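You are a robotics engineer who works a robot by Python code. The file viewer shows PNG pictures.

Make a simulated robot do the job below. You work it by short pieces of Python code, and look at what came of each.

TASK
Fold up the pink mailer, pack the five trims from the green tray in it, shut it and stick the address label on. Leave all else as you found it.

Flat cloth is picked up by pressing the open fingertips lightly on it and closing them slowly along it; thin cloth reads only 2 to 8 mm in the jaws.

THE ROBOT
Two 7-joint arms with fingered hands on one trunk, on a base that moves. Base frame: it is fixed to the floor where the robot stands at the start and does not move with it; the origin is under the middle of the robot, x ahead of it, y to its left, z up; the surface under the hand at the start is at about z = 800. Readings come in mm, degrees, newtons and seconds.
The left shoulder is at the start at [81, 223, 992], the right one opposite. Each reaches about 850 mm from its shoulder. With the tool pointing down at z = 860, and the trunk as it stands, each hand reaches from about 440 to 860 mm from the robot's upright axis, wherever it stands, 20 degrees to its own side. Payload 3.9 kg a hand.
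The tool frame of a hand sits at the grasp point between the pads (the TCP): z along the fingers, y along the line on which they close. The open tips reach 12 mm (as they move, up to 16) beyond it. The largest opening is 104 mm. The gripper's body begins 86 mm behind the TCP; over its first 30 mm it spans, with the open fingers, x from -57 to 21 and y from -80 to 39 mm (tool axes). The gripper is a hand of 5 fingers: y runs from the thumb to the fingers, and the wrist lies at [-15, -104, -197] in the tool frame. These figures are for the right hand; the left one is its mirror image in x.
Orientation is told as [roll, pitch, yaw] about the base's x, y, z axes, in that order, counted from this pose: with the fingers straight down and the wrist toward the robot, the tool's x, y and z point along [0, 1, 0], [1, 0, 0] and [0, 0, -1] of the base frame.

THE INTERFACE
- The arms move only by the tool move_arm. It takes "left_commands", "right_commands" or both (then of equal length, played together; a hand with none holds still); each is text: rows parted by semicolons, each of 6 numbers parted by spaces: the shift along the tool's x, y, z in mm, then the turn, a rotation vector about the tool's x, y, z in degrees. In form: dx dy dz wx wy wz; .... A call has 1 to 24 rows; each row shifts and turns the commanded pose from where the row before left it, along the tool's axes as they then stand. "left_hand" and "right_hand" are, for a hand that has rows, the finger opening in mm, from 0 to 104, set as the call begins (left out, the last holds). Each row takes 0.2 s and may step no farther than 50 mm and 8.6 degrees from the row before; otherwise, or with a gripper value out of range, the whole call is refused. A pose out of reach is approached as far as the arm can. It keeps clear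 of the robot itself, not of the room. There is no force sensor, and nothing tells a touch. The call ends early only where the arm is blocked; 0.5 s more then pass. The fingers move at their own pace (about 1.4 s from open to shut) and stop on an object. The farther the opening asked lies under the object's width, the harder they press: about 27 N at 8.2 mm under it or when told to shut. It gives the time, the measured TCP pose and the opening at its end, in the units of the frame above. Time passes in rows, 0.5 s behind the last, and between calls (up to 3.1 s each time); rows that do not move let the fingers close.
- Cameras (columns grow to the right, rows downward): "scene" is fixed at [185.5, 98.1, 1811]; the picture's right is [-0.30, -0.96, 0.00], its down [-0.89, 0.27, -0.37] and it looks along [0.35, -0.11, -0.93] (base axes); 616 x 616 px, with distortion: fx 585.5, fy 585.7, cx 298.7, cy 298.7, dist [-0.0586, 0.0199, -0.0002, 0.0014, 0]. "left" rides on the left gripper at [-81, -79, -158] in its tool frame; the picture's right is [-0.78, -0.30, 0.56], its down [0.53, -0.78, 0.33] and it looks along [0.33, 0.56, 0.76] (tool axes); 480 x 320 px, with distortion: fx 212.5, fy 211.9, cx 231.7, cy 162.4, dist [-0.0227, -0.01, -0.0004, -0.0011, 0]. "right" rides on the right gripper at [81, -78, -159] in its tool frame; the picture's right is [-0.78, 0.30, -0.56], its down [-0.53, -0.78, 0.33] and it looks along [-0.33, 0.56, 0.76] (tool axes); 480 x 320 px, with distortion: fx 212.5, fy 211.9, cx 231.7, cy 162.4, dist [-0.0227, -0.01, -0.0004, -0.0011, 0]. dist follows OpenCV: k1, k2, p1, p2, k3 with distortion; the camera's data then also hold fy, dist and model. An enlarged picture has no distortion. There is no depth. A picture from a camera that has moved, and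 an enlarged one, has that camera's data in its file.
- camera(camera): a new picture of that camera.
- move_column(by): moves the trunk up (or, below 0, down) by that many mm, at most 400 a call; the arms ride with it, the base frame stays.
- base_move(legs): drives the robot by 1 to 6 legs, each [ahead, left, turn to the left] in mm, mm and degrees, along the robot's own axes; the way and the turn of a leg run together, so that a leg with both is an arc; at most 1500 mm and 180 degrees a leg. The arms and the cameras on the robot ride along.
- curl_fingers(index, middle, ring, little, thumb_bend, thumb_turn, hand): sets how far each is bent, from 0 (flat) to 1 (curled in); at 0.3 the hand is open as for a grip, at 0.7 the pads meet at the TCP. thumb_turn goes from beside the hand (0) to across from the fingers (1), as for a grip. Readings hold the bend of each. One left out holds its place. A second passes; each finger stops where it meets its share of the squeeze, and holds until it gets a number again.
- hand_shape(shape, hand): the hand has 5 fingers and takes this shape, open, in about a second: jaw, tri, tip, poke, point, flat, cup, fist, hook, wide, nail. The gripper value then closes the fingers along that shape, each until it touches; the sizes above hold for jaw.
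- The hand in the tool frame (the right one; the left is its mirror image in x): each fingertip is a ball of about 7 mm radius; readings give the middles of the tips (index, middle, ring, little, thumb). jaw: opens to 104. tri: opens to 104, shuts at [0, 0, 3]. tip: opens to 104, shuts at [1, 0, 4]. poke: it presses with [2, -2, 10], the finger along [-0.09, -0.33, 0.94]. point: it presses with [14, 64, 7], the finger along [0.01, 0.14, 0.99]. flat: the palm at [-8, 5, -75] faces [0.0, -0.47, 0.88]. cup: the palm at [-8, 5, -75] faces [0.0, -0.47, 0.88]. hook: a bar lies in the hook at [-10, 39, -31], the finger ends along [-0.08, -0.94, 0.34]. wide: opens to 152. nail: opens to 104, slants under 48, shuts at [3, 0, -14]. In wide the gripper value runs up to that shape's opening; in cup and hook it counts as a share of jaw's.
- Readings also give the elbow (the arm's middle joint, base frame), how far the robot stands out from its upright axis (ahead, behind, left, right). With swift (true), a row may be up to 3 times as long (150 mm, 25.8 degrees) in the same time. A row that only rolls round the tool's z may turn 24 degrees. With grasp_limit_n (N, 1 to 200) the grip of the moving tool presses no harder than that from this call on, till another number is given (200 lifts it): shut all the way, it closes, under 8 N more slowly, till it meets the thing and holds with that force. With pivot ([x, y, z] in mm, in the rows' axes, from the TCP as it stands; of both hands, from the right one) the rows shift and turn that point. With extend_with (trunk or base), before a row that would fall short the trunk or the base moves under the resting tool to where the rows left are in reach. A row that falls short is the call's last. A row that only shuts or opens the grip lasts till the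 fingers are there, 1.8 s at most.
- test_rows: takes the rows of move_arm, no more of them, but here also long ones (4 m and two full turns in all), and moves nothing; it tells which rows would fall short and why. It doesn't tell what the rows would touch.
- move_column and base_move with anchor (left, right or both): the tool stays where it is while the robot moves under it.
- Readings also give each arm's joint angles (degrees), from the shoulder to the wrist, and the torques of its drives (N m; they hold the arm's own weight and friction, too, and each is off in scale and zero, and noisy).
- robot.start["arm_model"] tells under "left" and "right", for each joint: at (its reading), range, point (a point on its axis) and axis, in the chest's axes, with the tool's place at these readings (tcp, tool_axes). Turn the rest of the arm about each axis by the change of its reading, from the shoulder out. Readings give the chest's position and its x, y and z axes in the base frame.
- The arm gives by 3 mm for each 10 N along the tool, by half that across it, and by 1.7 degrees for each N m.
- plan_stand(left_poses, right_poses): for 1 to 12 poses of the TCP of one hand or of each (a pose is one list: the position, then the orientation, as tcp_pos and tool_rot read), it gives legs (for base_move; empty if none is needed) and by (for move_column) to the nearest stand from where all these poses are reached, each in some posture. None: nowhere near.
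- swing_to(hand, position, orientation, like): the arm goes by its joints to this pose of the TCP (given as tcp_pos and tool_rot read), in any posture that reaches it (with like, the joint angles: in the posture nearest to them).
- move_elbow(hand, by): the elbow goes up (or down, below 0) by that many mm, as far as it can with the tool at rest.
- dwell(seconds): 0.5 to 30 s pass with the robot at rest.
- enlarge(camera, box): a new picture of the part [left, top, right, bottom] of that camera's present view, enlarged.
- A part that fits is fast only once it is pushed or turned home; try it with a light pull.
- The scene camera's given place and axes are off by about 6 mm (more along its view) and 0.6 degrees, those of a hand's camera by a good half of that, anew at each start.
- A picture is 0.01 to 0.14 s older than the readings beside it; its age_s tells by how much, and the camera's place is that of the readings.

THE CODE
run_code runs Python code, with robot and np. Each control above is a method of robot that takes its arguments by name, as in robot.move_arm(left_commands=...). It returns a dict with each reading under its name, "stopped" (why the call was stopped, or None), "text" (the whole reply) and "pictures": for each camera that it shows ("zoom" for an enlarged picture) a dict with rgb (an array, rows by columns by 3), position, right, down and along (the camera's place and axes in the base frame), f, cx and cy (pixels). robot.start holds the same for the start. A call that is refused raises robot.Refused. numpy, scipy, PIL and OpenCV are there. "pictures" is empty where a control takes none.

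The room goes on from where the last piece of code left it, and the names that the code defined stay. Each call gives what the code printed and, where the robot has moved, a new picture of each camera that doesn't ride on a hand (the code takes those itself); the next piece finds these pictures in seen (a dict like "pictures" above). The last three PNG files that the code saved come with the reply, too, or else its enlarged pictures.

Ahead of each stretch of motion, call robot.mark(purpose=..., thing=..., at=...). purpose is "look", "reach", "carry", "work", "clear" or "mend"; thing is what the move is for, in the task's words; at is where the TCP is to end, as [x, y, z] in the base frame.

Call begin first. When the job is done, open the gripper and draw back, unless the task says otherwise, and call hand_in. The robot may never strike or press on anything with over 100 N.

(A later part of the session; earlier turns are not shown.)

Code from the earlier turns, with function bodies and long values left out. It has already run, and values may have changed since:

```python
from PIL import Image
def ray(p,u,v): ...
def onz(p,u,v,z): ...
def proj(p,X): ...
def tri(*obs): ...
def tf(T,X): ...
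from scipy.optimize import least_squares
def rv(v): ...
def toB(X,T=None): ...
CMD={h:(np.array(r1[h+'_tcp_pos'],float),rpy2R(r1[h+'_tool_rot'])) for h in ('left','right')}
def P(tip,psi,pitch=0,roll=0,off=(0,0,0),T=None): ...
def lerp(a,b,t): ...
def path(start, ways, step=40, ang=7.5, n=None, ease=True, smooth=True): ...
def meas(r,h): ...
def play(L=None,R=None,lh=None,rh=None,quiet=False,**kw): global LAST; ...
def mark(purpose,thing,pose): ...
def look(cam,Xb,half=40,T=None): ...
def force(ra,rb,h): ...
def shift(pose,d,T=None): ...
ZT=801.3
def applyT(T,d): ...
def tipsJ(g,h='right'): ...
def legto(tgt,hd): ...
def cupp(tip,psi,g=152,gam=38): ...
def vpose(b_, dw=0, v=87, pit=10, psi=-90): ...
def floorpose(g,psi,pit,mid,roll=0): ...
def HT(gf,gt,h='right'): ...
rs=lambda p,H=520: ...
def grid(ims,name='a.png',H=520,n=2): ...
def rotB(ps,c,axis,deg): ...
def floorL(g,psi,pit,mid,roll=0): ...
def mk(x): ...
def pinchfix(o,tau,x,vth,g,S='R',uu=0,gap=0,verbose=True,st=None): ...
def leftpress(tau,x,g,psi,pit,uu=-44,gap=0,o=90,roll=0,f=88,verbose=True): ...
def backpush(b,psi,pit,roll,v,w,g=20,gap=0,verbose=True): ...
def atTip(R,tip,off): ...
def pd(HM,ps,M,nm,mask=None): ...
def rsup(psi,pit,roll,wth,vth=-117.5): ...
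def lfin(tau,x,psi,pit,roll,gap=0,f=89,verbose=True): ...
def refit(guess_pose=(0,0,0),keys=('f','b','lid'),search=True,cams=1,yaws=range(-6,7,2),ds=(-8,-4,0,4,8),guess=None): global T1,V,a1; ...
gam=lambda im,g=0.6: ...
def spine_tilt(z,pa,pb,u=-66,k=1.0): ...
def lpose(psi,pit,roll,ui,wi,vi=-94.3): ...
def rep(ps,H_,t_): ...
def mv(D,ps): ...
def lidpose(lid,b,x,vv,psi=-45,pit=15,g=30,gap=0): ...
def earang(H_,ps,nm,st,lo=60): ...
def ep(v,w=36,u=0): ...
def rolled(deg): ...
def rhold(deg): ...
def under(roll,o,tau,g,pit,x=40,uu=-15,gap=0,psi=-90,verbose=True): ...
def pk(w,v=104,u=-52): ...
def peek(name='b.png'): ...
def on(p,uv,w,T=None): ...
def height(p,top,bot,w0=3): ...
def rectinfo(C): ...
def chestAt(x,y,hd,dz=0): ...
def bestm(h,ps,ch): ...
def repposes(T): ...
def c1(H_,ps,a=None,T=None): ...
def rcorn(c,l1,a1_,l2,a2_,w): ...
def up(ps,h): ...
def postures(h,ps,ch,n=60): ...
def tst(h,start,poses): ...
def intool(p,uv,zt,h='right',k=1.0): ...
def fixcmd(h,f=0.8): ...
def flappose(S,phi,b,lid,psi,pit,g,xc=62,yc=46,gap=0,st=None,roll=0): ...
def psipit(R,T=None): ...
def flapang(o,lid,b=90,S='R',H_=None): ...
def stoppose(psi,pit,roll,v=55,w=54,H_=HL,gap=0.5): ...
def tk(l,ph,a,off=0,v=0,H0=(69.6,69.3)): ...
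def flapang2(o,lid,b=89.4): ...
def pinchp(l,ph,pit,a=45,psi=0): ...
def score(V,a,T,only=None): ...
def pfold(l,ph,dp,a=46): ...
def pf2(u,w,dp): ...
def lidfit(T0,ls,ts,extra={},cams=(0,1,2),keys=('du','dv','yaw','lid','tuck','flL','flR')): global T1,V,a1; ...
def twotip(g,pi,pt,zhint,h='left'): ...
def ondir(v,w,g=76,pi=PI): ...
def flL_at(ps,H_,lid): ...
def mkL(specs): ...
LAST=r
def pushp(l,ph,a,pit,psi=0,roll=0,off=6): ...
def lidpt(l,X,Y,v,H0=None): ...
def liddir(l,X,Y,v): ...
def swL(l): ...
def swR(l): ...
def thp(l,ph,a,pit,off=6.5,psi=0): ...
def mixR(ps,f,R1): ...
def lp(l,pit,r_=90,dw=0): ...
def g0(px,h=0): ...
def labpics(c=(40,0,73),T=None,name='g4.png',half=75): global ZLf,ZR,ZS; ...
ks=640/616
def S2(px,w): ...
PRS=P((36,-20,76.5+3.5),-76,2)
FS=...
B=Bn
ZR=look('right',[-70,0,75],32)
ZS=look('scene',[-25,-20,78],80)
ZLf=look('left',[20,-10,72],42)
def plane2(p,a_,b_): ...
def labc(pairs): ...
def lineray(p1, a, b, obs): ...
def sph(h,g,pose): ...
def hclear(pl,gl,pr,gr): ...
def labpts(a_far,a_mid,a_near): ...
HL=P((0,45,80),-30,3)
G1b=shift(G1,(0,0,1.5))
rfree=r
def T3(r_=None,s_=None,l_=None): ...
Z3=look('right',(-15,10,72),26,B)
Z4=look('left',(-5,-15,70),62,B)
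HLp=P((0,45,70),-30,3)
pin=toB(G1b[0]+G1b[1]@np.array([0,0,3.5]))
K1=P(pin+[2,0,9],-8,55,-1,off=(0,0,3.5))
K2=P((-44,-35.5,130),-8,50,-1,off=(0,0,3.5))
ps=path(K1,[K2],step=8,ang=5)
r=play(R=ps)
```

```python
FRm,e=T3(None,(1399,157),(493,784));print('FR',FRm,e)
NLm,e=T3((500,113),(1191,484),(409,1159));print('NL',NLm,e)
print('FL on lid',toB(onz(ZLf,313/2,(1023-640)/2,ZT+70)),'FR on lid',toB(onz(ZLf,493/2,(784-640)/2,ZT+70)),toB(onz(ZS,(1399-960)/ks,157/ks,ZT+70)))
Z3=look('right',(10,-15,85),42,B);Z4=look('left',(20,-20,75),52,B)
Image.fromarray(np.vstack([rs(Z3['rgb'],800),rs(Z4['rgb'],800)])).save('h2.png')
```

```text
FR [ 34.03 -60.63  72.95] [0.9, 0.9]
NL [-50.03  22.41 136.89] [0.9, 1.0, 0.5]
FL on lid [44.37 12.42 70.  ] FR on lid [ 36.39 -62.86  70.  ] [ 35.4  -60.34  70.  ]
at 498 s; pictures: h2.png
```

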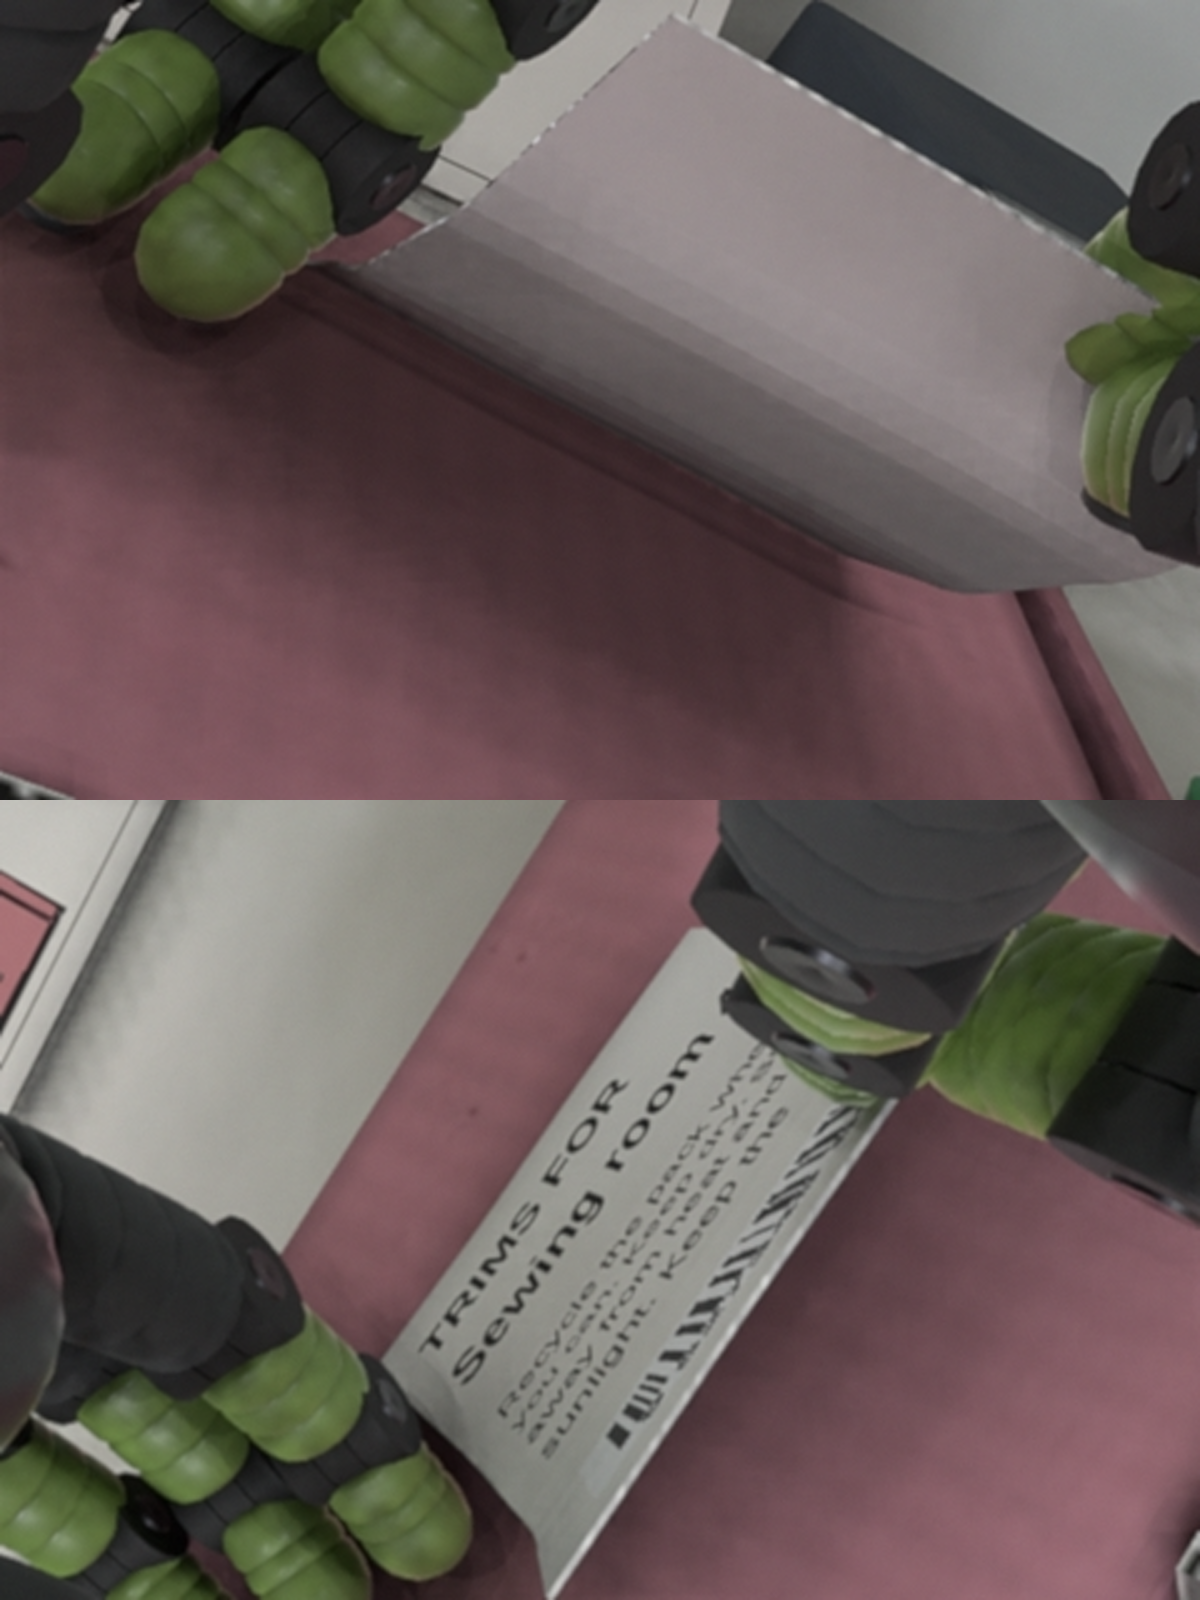

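```python
Z4=look('scene',(0,0,60),150,B)
im=Image.fromarray(rs(Z4['rgb'],1232));from PIL import ImageDraw
d=ImageDraw.Draw(im)
def dl(d,p,pts,col,k,T=None):
    uv=proj(p,tf(B if T is None else T,pts))*k
    d.line([tuple(x) for x in uv],fill=col,width=1)
dl(d,Z4,[(-69,-109,71),(69,-109,71),(69,109,71),(-69,109,71),(-69,-109,71)],(0,255,255),2)
dl(d,Z4,[(-57,-58,70),(57,-58,70),(57,18,70),(-57,18,70),(-57,-58,70)],(255,255,0),2)
im.save('h1.png')
```

```text
at 498 s; pictures: h1.png
```

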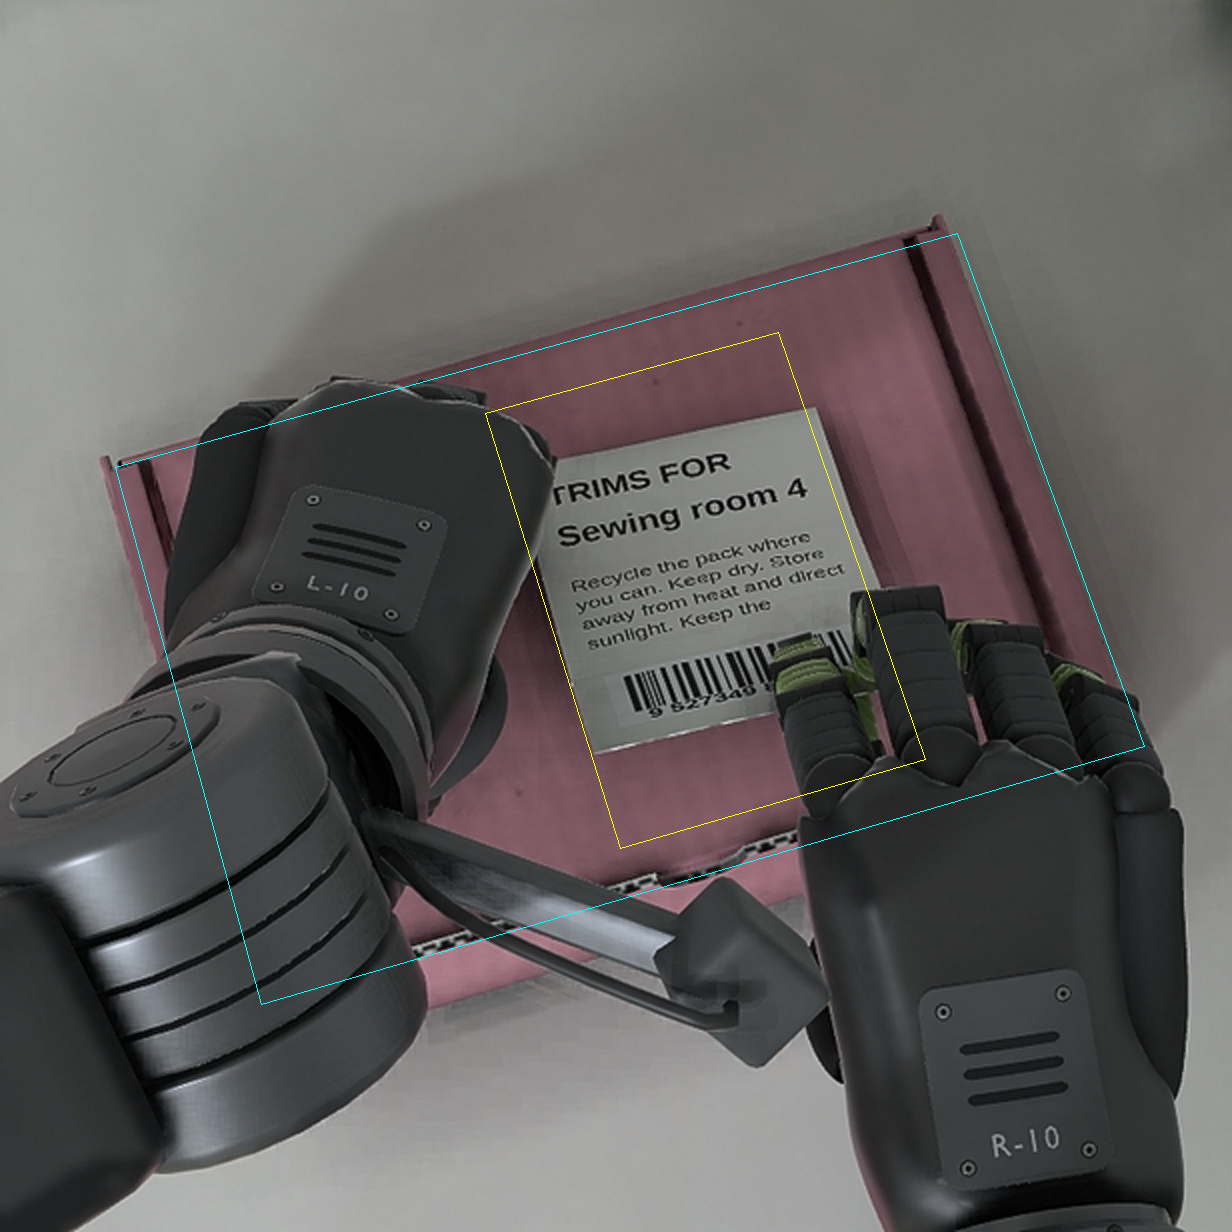

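```python
f_=lambda x,y,w=70.3: toB(onz(Z4,x/2,y/2,ZT+w))
BRc,BLc,N1,N2,RM=f_(940,214),f_(101,457),f_(659,884),f_(747,858),f_(414,957)
print(BRc,BLc,N1,N2,RM,f_(800,842),'hinge',f_(500,354),f_(900,234))
yaw=np.degrees(np.arctan2(-(BLc-BRc)[0],(BLc-BRc)[1]));print(yaw)
print('label FR',f_(816,408,70),'pt on far edge',f_(556,460,70))
```

```text
[  75.61 -106.65   70.3 ] [ 72.86 111.72  70.3 ] [-67.81  11.8   70.3 ] [-67.75  -9.98  70.3 ] [-68.11  71.93  70.3 ] [-67.63 -23.17  70.3 ] hinge [70.95 10.08 70.3 ] [ 73.31 -95.28  70.3 ]
0.7229587884589986
label FR [ 35.22 -60.71  70.  ] pt on far edge [40.45  4.71 70.  ]
at 498 s; pictures: none, as the robot has not moved
```

```python
Bold=B.copy();B=applyT(B,dict(du=2.2,dv=1.8,yaw=0.6));print(B)
def pn(p,a,b):
    c,r1=ray(p,*a);_,r2=ray(p,*b);n=np.cross(r1,r2);return n/np.linalg.norm(n)
ns=np.array([pn(Z4,(595/2,753/2),(785/2,715/2)),pn(Z3,(675/2.5,13/2.5),(1140/2.5,290/2.5)),pn(ZLf,(409/2,(1159-640)/2),(600/2,(880-640)/2))])
dv=np.linalg.svd(ns)[2][-1]@B[:3,:3];dv*=np.sign(dv[1]);print('near edge dir',dv,np.degrees(np.arctan2(-dv[0],dv[1])),np.degrees(np.arcsin(dv[2])),ns@(B[:3,:3]@dv))
nf=np.array([pn(Z4,(816/2,408/2),(556/2,460/2)),pn(ZLf,(313/2,(1023-640)/2),(493/2,(784-640)/2)),pn(Z3,(352/2.5,272/2.5),(845/2.5,553/2.5))])
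d2=np.linalg.svd(nf)[2][-1]@B[:3,:3];d2*=np.sign(d2[1]);print('far edge dir',d2,np.degrees(np.arctan2(-d2[0],d2[1])),np.degrees(np.arcsin(d2[2])))
X,e=tri((Z3,845/2.5,553/2.5),(Z4,816/2,408/2),(ZLf,493/2,(784-640)/2));print('FR',toB(X),e)
X,e=tri((Z3,675/2.5,13/2.5),(Z4,595/2,753/2),(ZLf,409/2,(1159-640)/2));NLw=X;print('NL',toB(X),e)
p,R=meas(LAST,'right');print('NL in tool',(NLw-p)@R,'dir in tool',(B[:3,:3]@dv)@R, psipit(R), toB(p), toB(CMD['right'][0]))
X,e=tri((Z3,462/2.5,205/2.5),(ZLf,402/2,(1113-640)/2));print('H1L~',toB(X),e)
```

```text
[[  1.   -0.    0.  459.3]
 [  0.    1.    0.   -9.1]
 [  0.    0.    1.  801.3]
 [  0.    0.    0.    1. ]]
near edge dir [ 0.09  1.   -0.04] -5.318456356272424 -2.136204344308322 [ 0.01  0.01 -0.02]
far edge dir [0.09 1.   0.02] -4.917802810332535 1.3011799074596277
FR [ 31.02 -63.01  73.01] [0.2, 0.8, 0.6]
NL [-51.99  21.14 137.  ] [0.8, 0.9, 0.4]
NL in tool [ 56.02  -0.72 -11.56] dir in tool [ 1.   -0.06 -0.03] (np.float64(-8.6), 50.1, -0.8) [-51.16 -35.73 130.9 ] [-49.23 -36.37 132.25]
H1L~ [-24.54  17.04 107.32] [0.2, 0.2]
at 498 s; pictures: none, as the robot has not moved
```

```python
p,R=meas(LAST,'right')
evw=B[:3,:3]@np.array([np.sin(np.radians(5.1)),np.cos(np.radians(5.1)),-0.005])
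al=np.radians(47);hu=np.cross(evw,[0,0,1.]);hu/=np.linalg.norm(hu);euw=hu*np.cos(al)-np.array([0,0,np.sin(al)])
euw-=evw*(euw@evw);euw/=np.linalg.norm(euw)
NE=NLw-38*evw   # middle of the near edge
Lt=(R.T@(NE-p),R.T@np.c_[euw,evw,np.cross(euw,evw)])
def LABP(h1,al):
    # hand pose for hinge-1 middle at h1 (B) and near segment sloping al
    a=np.radians(al);Rl=B[:3,:3]@np.c_[[np.cos(a),0,-np.sin(a)],[0,1,0],[np.sin(a),0,np.cos(a)]]
    ne=tf(B,h1)-38*Rl[:,0];Rh=Rl@Lt[1].T;return ne-Rh@Lt[0],Rh
print('now h1',toB(NE+38*euw))
def h1for(af,am): 
    af,am=np.radians([af,am]);return np.array([57-38*np.cos(af)-38*np.cos(am),-20,70+38*np.sin(af)+38*np.sin(am)])
print(h1for(18,43))
Q1=LABP(h1for(18,43)+[0,0,1],47);Q2=LABP(h1for(6,34),47);Q3=LABP(h1for(0,17)-[0,0,1],47)
for q in (Q1,Q2,Q3):
    a,ra,na=sph('right',0,q);a2,ra2,_=sph('right',28,q);print(toB(q[0]),psipit(q[1]),(a[:,2]-ra).min(),(a2[:,2]-ra2).min())
W2=P((18,58,100),-55,2)
psL=path(CMD['left'],[shift(CMD['left'],(0,1,17)),P((5,55,98),-38,3),W2],step=16,ang=6)
psR=[CMD['right']]*3+path(CMD['right'],[up(lerp(CMD['right'],Q1,0.5),3),Q1,Q2],step=9,ang=3)
print(len(psL),len(psR),tst('left',CMD['left'],psL),tst('right',CMD['right'],psR))
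for i in range(len(psR)): print(toB(psR[i][0]),hclear(psL[min(i,len(psL)-1)],30,psR[i],0))
```

```text
now h1 [-29.56 -19.15 109.4 ]
[ -6.93 -20.   107.66]
[-26.96 -38.55 130.06] (np.float64(-3.5), 50.1, -0.5) 115.00239177401897 104.43690764368068
[-32.33 -38.55 116.63] (np.float64(-3.5), 50.1, -0.5) 101.56522024145522 90.99973611111693
[-37.37 -38.55 101.51] (np.float64(-3.5), 50.1, -0.5) 86.45393308486007 75.88844895452178
7 8 every row is in reach every row is in reach
[-49.23 -36.37 132.25] (np.float64(32.907502409909256), 'cam', 'palm')
[-49.23 -36.37 132.25] (np.float64(46.954742315336084), 'cam', 'palm')
[-49.23 -36.37 132.25] (np.float64(62.37805252153516), 'cam', 'palm')
[-44.04 -36.88 133.14] (np.float64(66.53899413576642), 'palm', 'idx2')
[-35.33 -37.73 132.97] (np.float64(62.7408449433447), 'idx1', 'idx2')
[-28.53 -38.47 128.26] (np.float64(59.479401482172605), 'idx1', 'idx2')
[-31.02 -38.55 119.9 ] (np.float64(61.30491248718597), 'idx1', 'idx2')
[-32.33 -38.55 116.63] (np.float64(62.26579851981707), 'idx1', 'idx2')
at 498 s; pictures: scene
```

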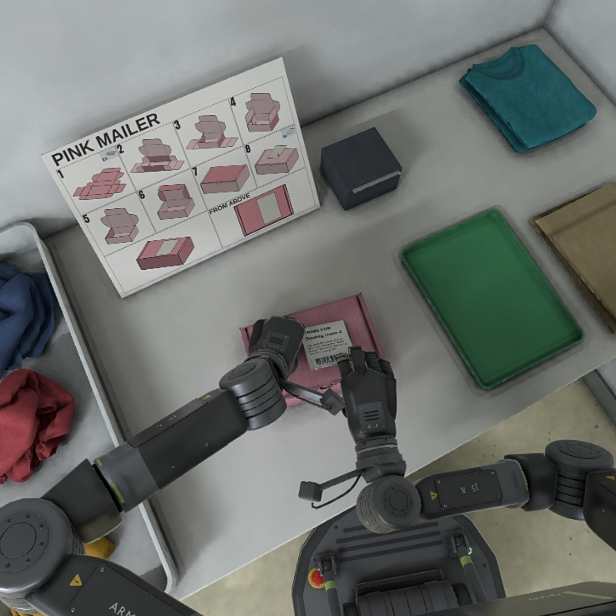

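```python
mark('mend','address label',Q2)
r=play(L=psL,R=psR);rfree=r
labpics((10,-20,80),B,'h1.png',85)
```

```text
t 500.8 stopped None
  left tcpB [ 17.38  57.47 100.8 ] err [-0.62 -0.53  0.8 ] [-0.22 -0.03  0.11] gap 30.3 idx [25.05 35.94 98.05] mid [38.47 46.94 97.37] thb [ 3.95 76.21 96.51] 
    q [90.2, 59.3, -105.8, 106.7, 83.0, -34.8, 1.9] tq [13.44, 0.98, 7.45, -1.01, 0.07, 0.64, -0.1]
  right tcpB [-31.96 -39.36 115.5 ] err [ 0.37 -0.81 -1.13] [-0.1  -0.21 -0.17] gap 0.0 idx [-25.37 -34.77 115.82] mid [-26.47 -50.92 116.69] thb [-32.49 -38.98 109.98] 
    q [34.3, 4.8, -81.2, 103.4, -52.1, -84.0, 77.1] tq [10.6, -5.35, 3.74, 6.11, -1.33, 0.21, -0.04]
at 501 s; pictures: scene, h1.png
```

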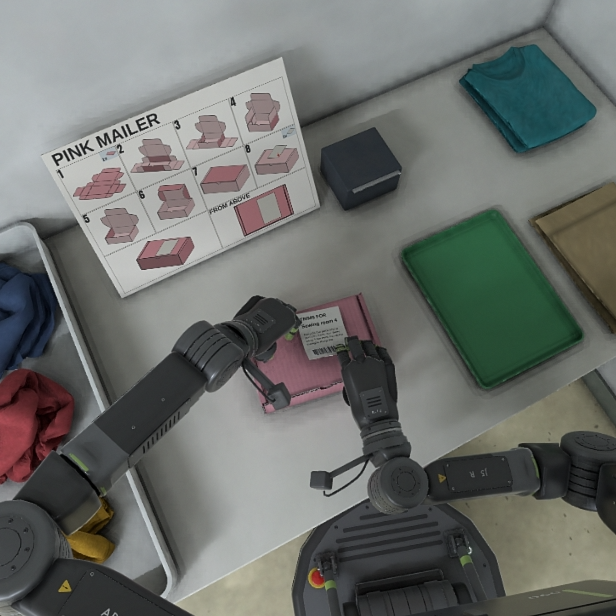

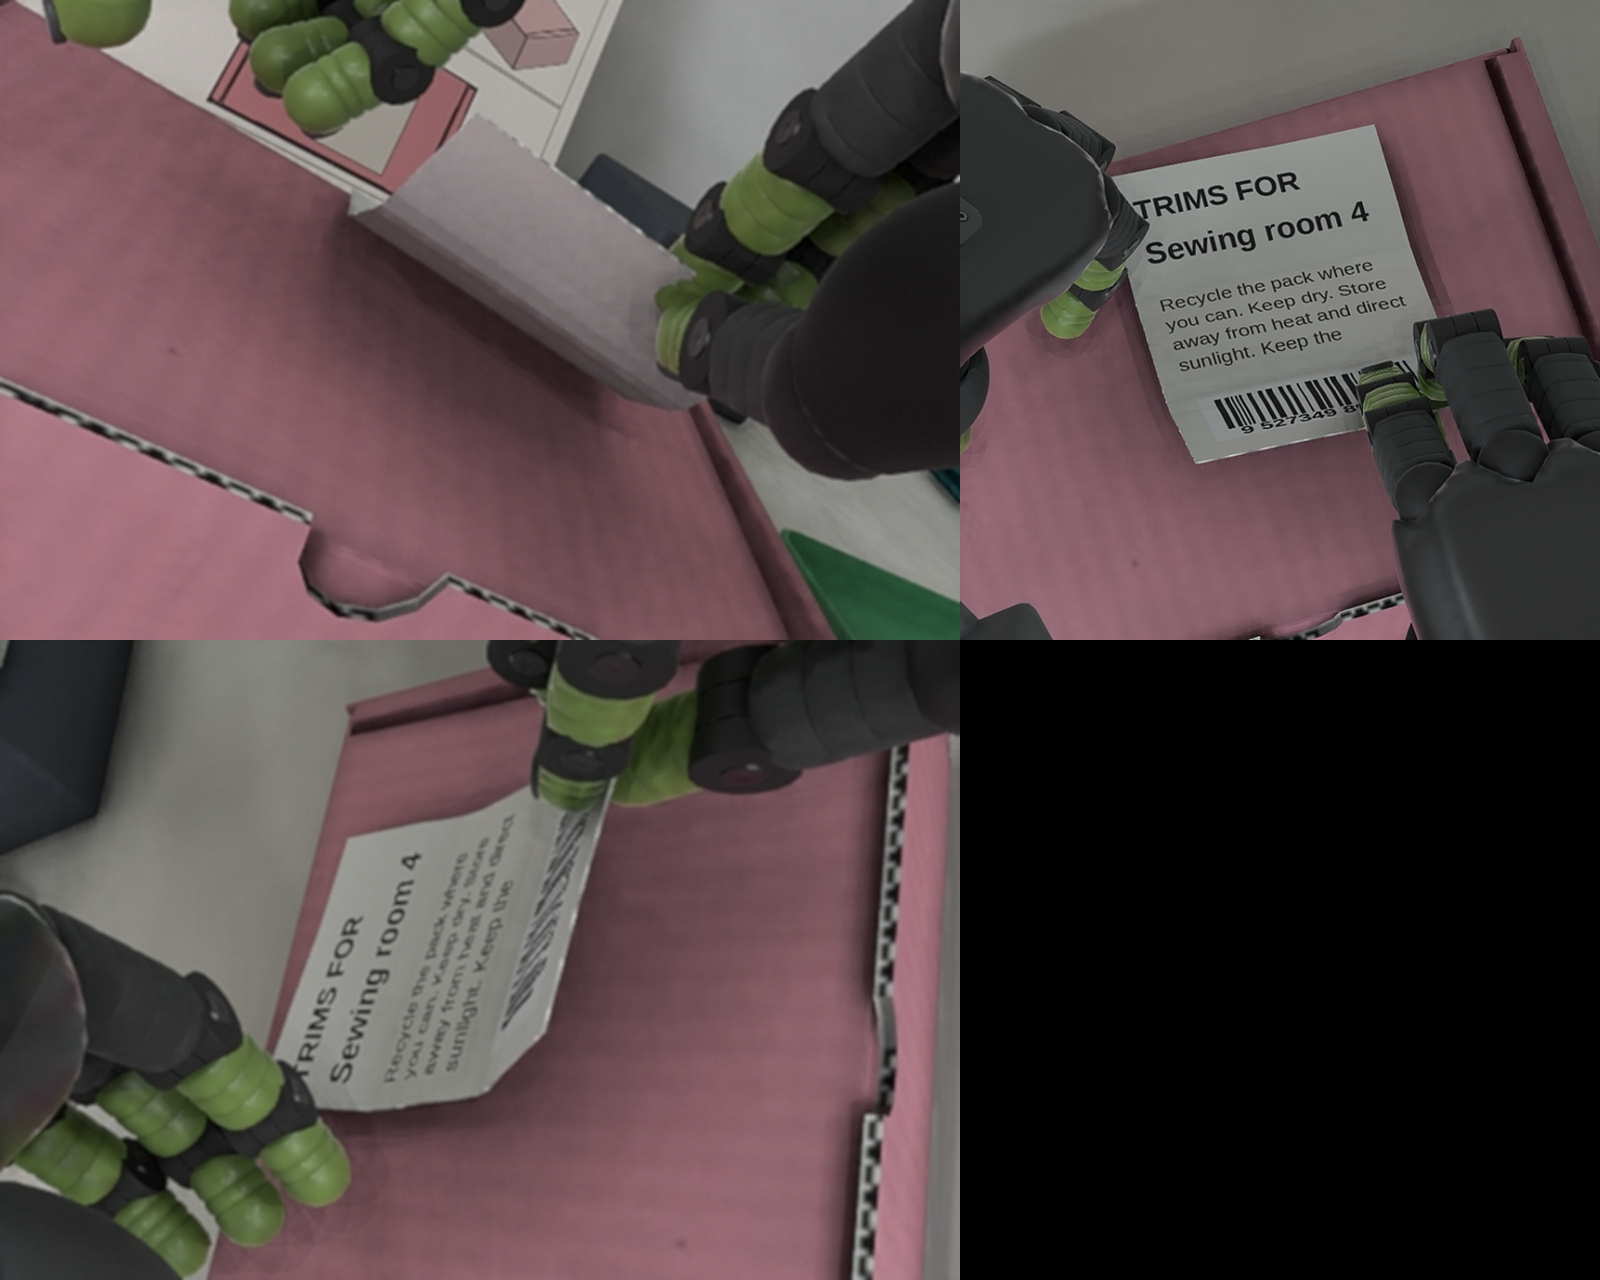

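```python
fs=lambda x,y,w=70.3: toB(onz(ZS,(x-960)/ks,y/ks,ZT+w))
fl=lambda x,y,w=70.3: toB(onz(ZLf,x/2,(y-640)/2,ZT+w))
print('FR',T3(None,(1375,124),(347,837)),fs(1375,124),fl(347,837))
print('far pt',fs(1128,176),fl(272,1055))
print('hinge',fs(1114,163),fs(1500,52),fl(345,735),fl(268,1045),'tip',fs(1517,37),fl(347,706))
print('NL',T3((476,115),(1196,463),(547,1030)))
print('H1L',T3((396,192),(1168,392),(483,1095)))
Z3=look('right',(20,-5,80),36,B);Z4=look('scene',(25,-20,75),60,B);Z5=look('left',(25,-20,75),55,B)
Image.fromarray(np.vstack([np.hstack([rs(Z3['rgb'],640),rs(Z4['rgb'],640)]),np.pad(rs(Z5['rgb'],640),((0,0),(0,640),(0,0)))])).save('h2.png')
print(LAST['right_fingertips'])
```

```text
FR (array([ 57.51, -61.8 ,  76.68]), [0.3, 0.3]) [ 59.5  -63.16  70.3 ] [ 63.31 -66.48  70.3 ]
far pt [64.87  5.99 70.3 ] [70.11 -3.42 70.3 ]
hinge [69.62  8.53 70.3 ] [  69.6  -102.92   70.3 ] [  73.22 -101.47   70.3 ] [72.29 -6.22 70.3 ] tip [  72.46 -108.89   70.3 ] [  75.28 -111.91   70.3 ]
NL (array([-31.7 ,  16.85, 123.54]), [0.5, 1.1, 1.3])
H1L (array([-5.99, 16.07, 97.55]), [0.9, 1.1, 1.2])
[[5.0, 4.3, 4.6], [-11.2, 4.8, 4.1], [-26.6, 0.3, 0.0], [-41.7, 2.0, -11.9], [0.4, -4.6, 3.1]]
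at 501 s; pictures: h2.png
```

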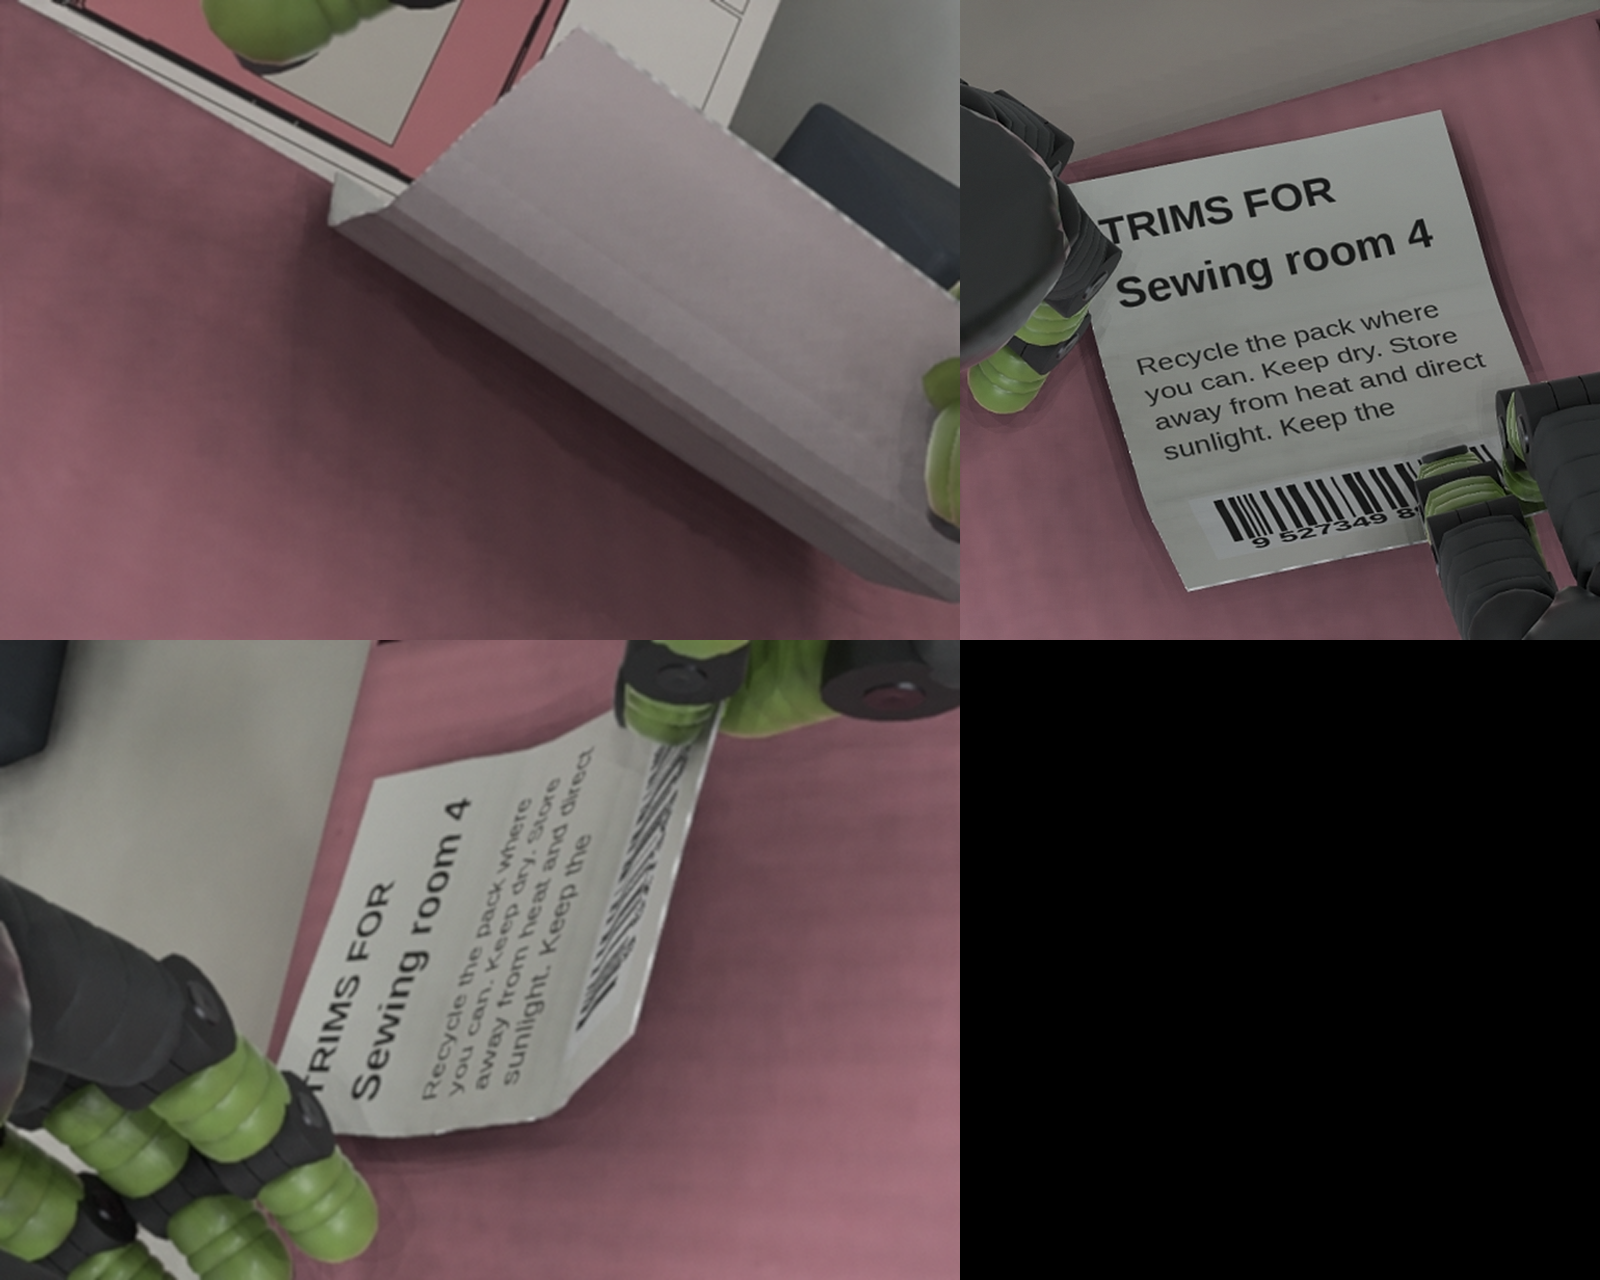

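```python
def labmodel(x):
    # x: far-edge middle u,v,w, yaw, roll, slopes far, mid, near
    Rl=rv([0,0,x[3]])@rv([x[4],0,0]);o=np.array(x[:3]);out=[o]
    for a in x[5:8]:
        o=o+38*Rl@np.array([-np.cos(np.radians(a)),0,np.sin(np.radians(a))]);out.append(o)
    out=np.array(out);return out+38*Rl[:,1],out-38*Rl[:,1]
def labfit(pts,lines,x0,off={}):
    def res(x):
        L_,R_=labmodel(x);G={'L':L_,'R':R_};o=[]
        for p,key,uv in pts:
            X=tf(B,G[key[0]][int(key[1])]);sc=((X-p['position'])@p['along'])/p['f'];o+=list((proj(p,X)[0]-uv)*sc)
        for p,ka,kb,uv in lines:
            Xa=tf(B,G[ka[0]][int(ka[1])]);Xb=tf(B,G[kb[0]][int(kb[1])]);a,b=proj(p,Xa)[0],proj(p,Xb)[0];d=(b-a)/np.linalg.norm(b-a)
            o.append((d[0]*(uv[1]-a[1])-d[1]*(uv[0]-a[0]))*((Xa-p['position'])@p['along'])/p['f'])
        return np.array(o)
    o=least_squares(res,x0);print('fit',o.x,'rms',np.sqrt(np.mean(o.fun**2)).round(2));return o.x
r_=lambda x,y:np.array([x/2,y/2]);s_=lambda x,y:np.array([(x-960)/ks,y/ks]);l_=lambda x,y:np.array([x/2,(y-640)/2])
pts=[(Z3,'L0',r_(335,173)),(Z3,'L3',r_(578,27)),(Z4,'R0',s_(1441,110)),(Z4,'L3',s_(1188,591)),(Z5,'R0',l_(374,779)),(Z5,'L3',l_(635,1034))]
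lines=[(Z4,'L0','R0',s_(1074,184)),(Z5,'L0','R0',l_(275,1066)),(Z4,'L3','R3',s_(1420,542)),(Z3,'L3','R3',r_(950,297)),(Z3,'L1','R1',r_(331,224)),(Z3,'L1','R1',r_(860,572)),(Z5,'L3','R3',l_(718,730)),
 (Z4,'R0','R1',s_(1480,240)),(Z4,'R1','R2',s_(1525,365)),(Z4,'L1','L2',s_(1120,420)),(Z5,'R0','R1',l_(480,760)),(Z5,'R1','R2',l_(590,724)),(Z5,'L1','L2',l_(490,1130)),(Z3,'L2','L3',r_(450,148))]
xl=labfit(pts,lines,[60,-23,74,-4,0,5,34,47]);print(labmodel(xl))
```

```text
fit [ 62.3  -25.55  73.62  -3.87   1.95   5.86  24.34  49.97] rms 0.84
(array([[ 64.86,  12.34,  74.91],
       [ 27.13,  14.76,  78.79],
       [ -7.45,  16.56,  94.45],
       [-31.9 ,  17.23, 123.53]]), array([[ 59.73, -63.44,  72.33],
       [ 22.01, -61.02,  76.21],
       [-12.57, -59.22,  91.87],
       [-37.02, -58.56, 120.95]]))
at 501 s; pictures: none, as the robot has not moved
```

```python
def corr(pose,xl,tgt=(57,-20),dw=0,roll=True):
    Rc=B[:3,:3]@(rv([-xl[4] if roll else 0,0,0])@rv([0,0,-xl[3]]))@B[:3,:3].T
    a=tf(B,xl[:3]);b=tf(B,[tgt[0],tgt[1],xl[2]+dw]);return b+Rc@(pose[0]-a),Rc@pose[1]
Q2b=corr(CMD['right'],xl,dw=0.5);print(toB(Q2b[0]),psipit(Q2b[1]))
q0=CMD['right']
ps=[up(lerp(q0,Q2b,0.2),3),up(lerp(q0,Q2b,0.6),4),up(lerp(q0,Q2b,0.9),2.5),Q2b]
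mark('mend','address label',Q2b)
r=play(R=ps);print(force(rfree,r,'right'),r['right_fingertips'])
def lp3(c=(25,-20,75)):
    global Z3,Z4,Z5
    Z3=look('right',(c[0]-15,-12,82),42,B);Z4=look('scene',c,66,B);Z5=look('left',c,58,B)
    Image.fromarray(np.vstack([np.hstack([rs(Z3['rgb'],640),rs(Z4['rgb'],640)]),np.pad(rs(Z5['rgb'],640),((0,0),(0,640),(0,0)))])).save('h2.png')
lp3((18,-20,75))
```

```text
[-36.53 -37.88 117.76] (np.float64(0.4), 50.0, -2.4)
t 502.0 stopped None
  right tcpB [-37.26 -36.75 116.  ] err [-0.73  1.12 -1.76] [-0.26 -0.1  -0.27] gap 0.0 idx [-30.98 -31.73 116.12] mid [-31.02 -47.88 117.59] thb [-37.82 -36.61 110.47] 
    q [34.9, 6.8, -81.9, 106.0, -50.5, -81.6, 74.9] tq [11.06, -4.77, 4.06, 5.45, -1.14, 0.29, -0.02]
[-2.91 -0.65  1.24] [[5.0, 4.3, 4.6], [-11.2, 4.8, 4.1], [-26.6, 0.3, 0.0], [-41.7, 2.0, -11.9], [0.4, -4.6, 3.1]]
Traceback (most recent call last):
  File "code17", line 7, in look
    p=cf(cam);X=tf(B if T is None else T,Xb);uv=proj(p,X)[0];W,H=(616,616) if cam=='scene' else (480,320)
  File "code12", line 5, in cf
    def cf(cam): return fixp(cam,robot.camera(camera=cam)['pictures'][cam])
                        ~~~~^^^^^^^^^^^^^^^^^^^^^^^^^^^^^^^^^^^^^^^^^^^^^^^
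  File "code12", line 3, in fixp
    q=dict(p);K,d,R,c=camK(p);R2,c2=corr(R,c,CAL[cam]);q['right'],q['down'],q['along']=R2;q['position']=c2;return q
                                    ~~~~^^^^^^^^^^^^^^
  File "code412", line 3, in corr
    Rc=B[:3,:3]@(rv([-xl[4] if roll else 0,0,0])@rv([0,0,-xl[3]]))@B[:3,:3].T
                      ~~^^^
IndexError: index 4 is out of bounds for axis 0 with size 3
at 502 s; pictures: scene
```

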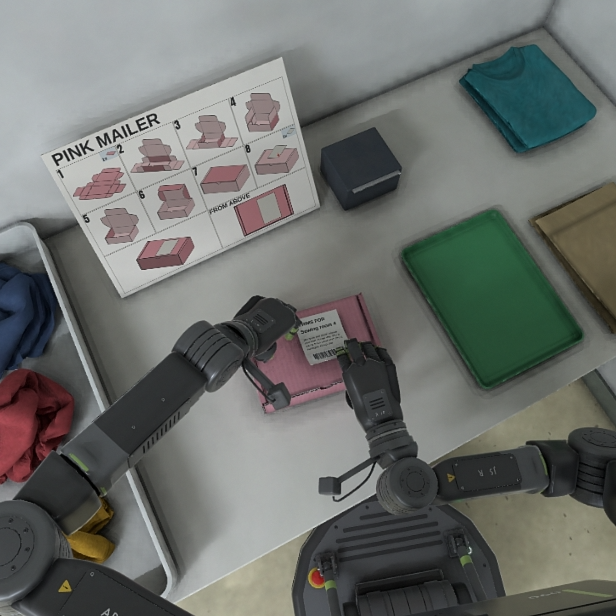

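```python
labcorr=corr
def corr(R,c,x):
    return rv(x[3:6]).T@R, c+R.T@x[:3]
lp3((18,-20,75))
```

```text
at 502 s; pictures: h2.png
```

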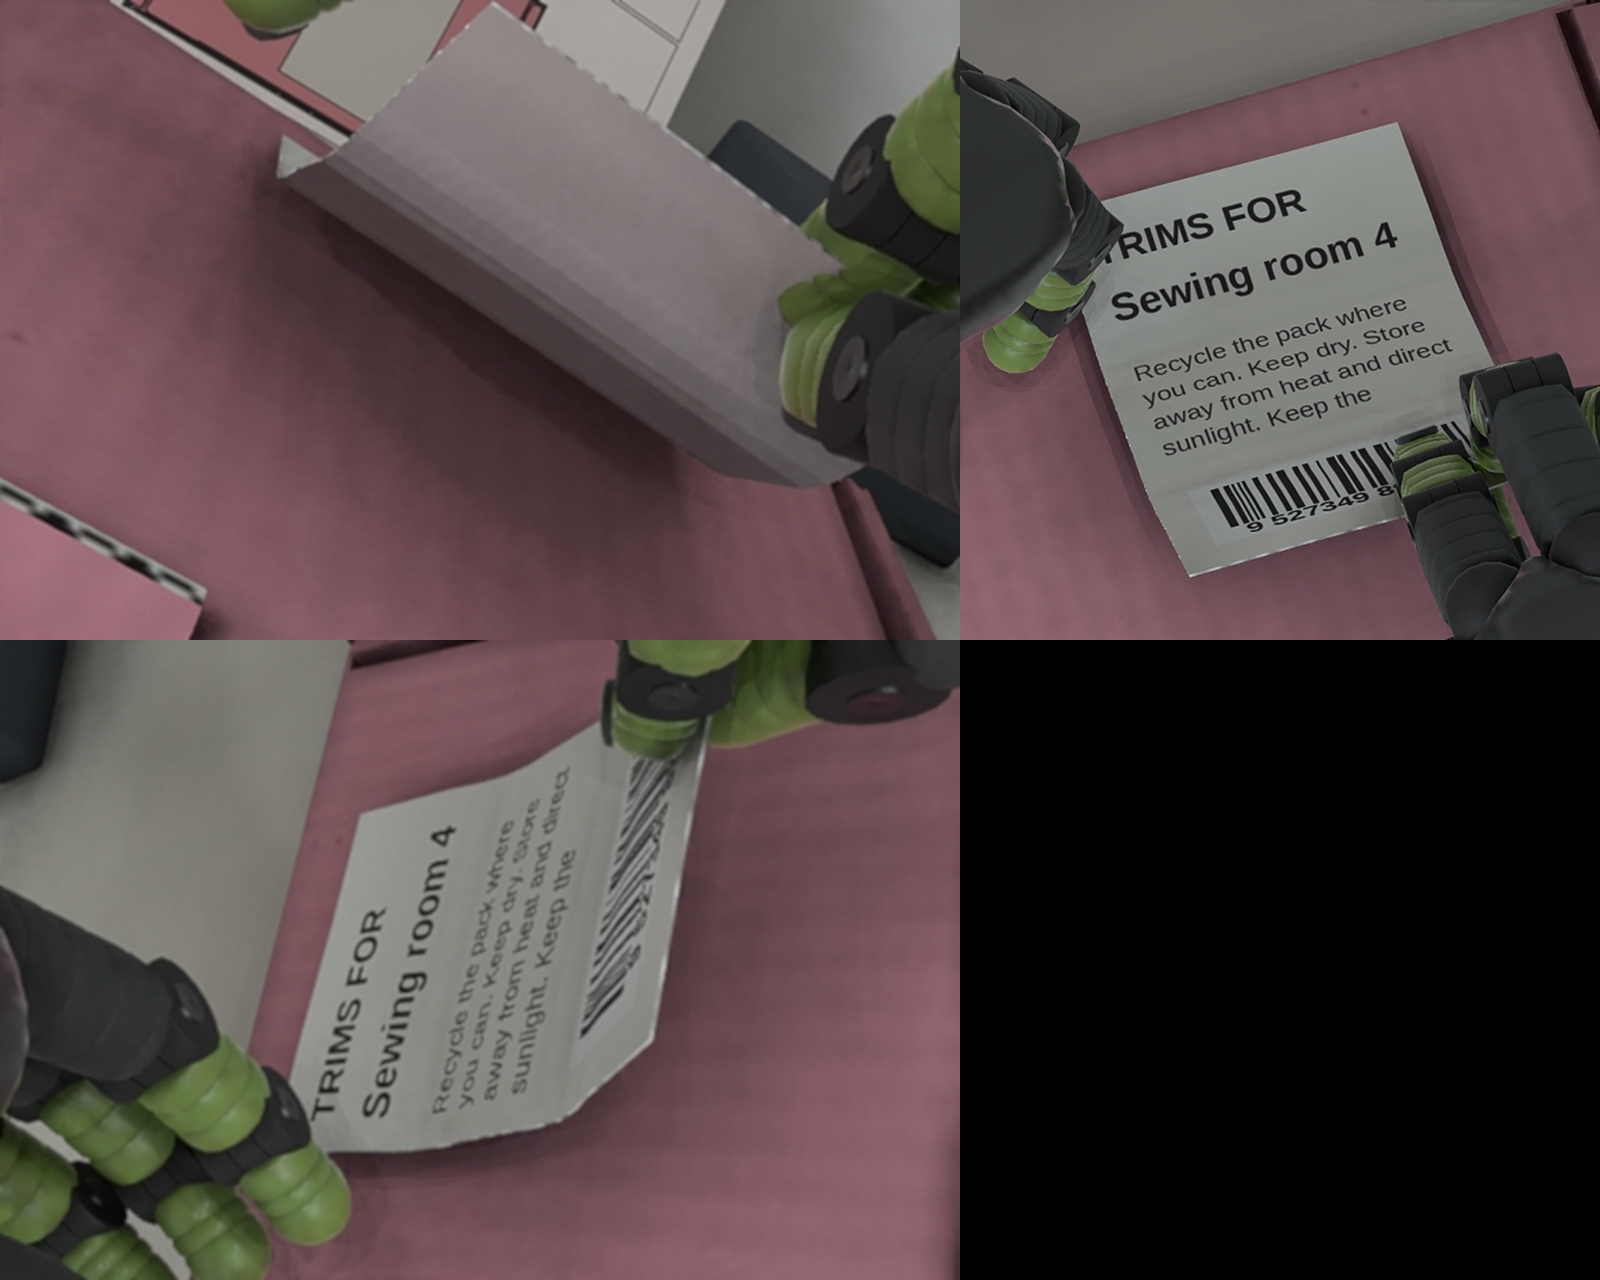

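```python
pts=[(Z3,'L0',r_(282,136)),(Z3,'L3',r_(495,2)),(Z4,'R0',s_(1397,122)),(Z4,'L3',s_(1190,577)),(Z5,'R0',l_(359,814)),(Z5,'L3',l_(654,1041))]
lines=[(Z4,'L0','R0',s_(1104,200)),(Z5,'L0','R0',l_(292,1082)),(Z4,'L3','R3',s_(1400,519)),(Z3,'L3','R3',r_(800,232)),(Z3,'L1','R1',r_(279,178)),(Z3,'L1','R1',r_(715,472)),(Z5,'L3','R3',l_(708,740)),
 (Z4,'R0','R1',s_(1435,230)),(Z4,'R1','R2',s_(1488,350)),(Z4,'L1','L2',s_(1115,405)),(Z5,'R0','R1',l_(450,789)),(Z5,'R1','R2',l_(570,738)),(Z5,'L1','L2',l_(500,1135)),(Z3,'L2','L3',r_(400,88))]
xl=labfit(pts,lines,[57,-20,74,0,0,5,25,50]);print(labmodel(xl))
fs2=lambda x,y,w=70.3: toB(onz(Z4,(x-960)/ks,y/ks,ZT+w))
print('hinge',fs2(1080,144),fs2(1570,5),'FR',fs2(1397,122,71))
print(toB(PRS[0]),psipit(PRS[1]),toB(FS[0]),psipit(FS[1]))
```

```text
fit [ 55.57 -19.73  73.03  -0.71   0.4    7.38  30.1   46.39] rms 0.73
(array([[ 56.04,  18.27,  73.3 ],
       [ 18.36,  18.7 ,  78.18],
       [-14.51,  18.98,  97.24],
       [-40.72,  19.11, 124.76]]), array([[ 55.1 , -57.73,  72.76],
       [ 17.42, -57.29,  77.65],
       [-15.46, -57.02,  96.71],
       [-41.67, -56.88, 124.22]]))
hinge [69.87  7.92 70.3 ] [  69.44 -101.41   70.3 ] FR [ 54.65 -57.51  71.  ]
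[ 41.57 -20.46  80.  ] (np.float64(-75.5), 2.0, 0.0) [-92.09 -13.53  38.  ] (np.float64(0.5), 50.0, 0.0)
at 502 s; pictures: none, as the robot has not moved
```

```python
xl2=xl.copy()
Q3=shift(labcorr(CMD['right'],xl2,tgt=(xl[0],-20),roll=False),(-1.5,0,-14))
PR1=P((33,-19,80),-76,2);PR1p=shift(PR1,(0,0,-7.5))
psR=path(CMD['right'],[Q3],step=5,ang=3)
psL=path(CMD['left'],[P((28,20,104),-66,2),P((33,-17,98),-76,2),shift(PR1,(0,0,6))],step=18,ang=6)
print(len(psL),len(psR),tst('left',CMD['left'],psL),tst('right',CMD['right'],psR),toB(Q3[0]))
for i in range(len(psL)): print(toB(psL[i][0]),hclear(psL[i],30,psR[min(i,len(psR)-1)],0))
print(hclear(PR1,30,Q3,28), toB(PR1[0]+tipsJ(30,'left')@PR1[1].T))
mark('mend','address label',Q3)
r=play(L=psL,R=psR);rfree=r
lp3((18,-20,75))
```

```text
6 4 every row is in reach every row is in reach [-37.8  -39.29 103.76]
[ 20.64  47.97 101.06] (np.float64(59.12078196662195), 'idx1', 'idx2')
[ 25.04  31.25 102.82] (np.float64(53.498272801871494), 'idx1', 'idx2')
[ 28.69  14.29 102.9 ] (np.float64(47.373281229431036), 'idx2', 'mid2')
[ 31.07  -2.73 100.31] (np.float64(42.58862374823357), 'idx2', 'mid2')
[ 32.97 -17.67  92.8 ] (np.float64(39.15037392059623), 'palm', 'mid1')
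[ 33. -19.  86.] (np.float64(37.512599377239184), 'palm', 'mid2')
(np.float64(27.005176771715533), 'palm', 'mid2') [[ 32.53 -41.91  77.06]
 [ 49.03 -37.81  76.77]
 [ 65.04 -34.7   80.8 ]
 [ 79.61 -31.14  94.83]
 [ 27.46   3.21  76.49]]
t 503.5 stopped None
  left tcpB [ 31.77 -19.25  85.9 ] err [-1.23 -0.25 -0.1 ] [0.   0.   0.12] gap 30.3 idx [ 31.22 -42.09  83.07] mid [ 47.69 -36.63  82.42] thb [25.95  3.07 81.69] 
    q [85.3, 44.8, -100.5, 92.0, 104.4, -39.8, -31.1] tq [16.3, 0.76, 7.44, -0.98, 0.46, 0.45, -0.06]
  right tcpB [-35.46 -38.55 102.2 ] err [ 2.34  0.74 -1.56] [-0.08  0.01 -0.25] gap 0.0 idx [-29.25 -33.45 102.33] mid [-29.07 -49.61 103.74] thb [-36.04 -38.4   96.67] 
    q [34.8, 7.9, -83.2, 104.5, -51.1, -80.3, 77.7] tq [11.68, -4.68, 4.21, 5.57, -1.22, 0.38, 0.03]
at 503 s; pictures: scene, h2.png
```

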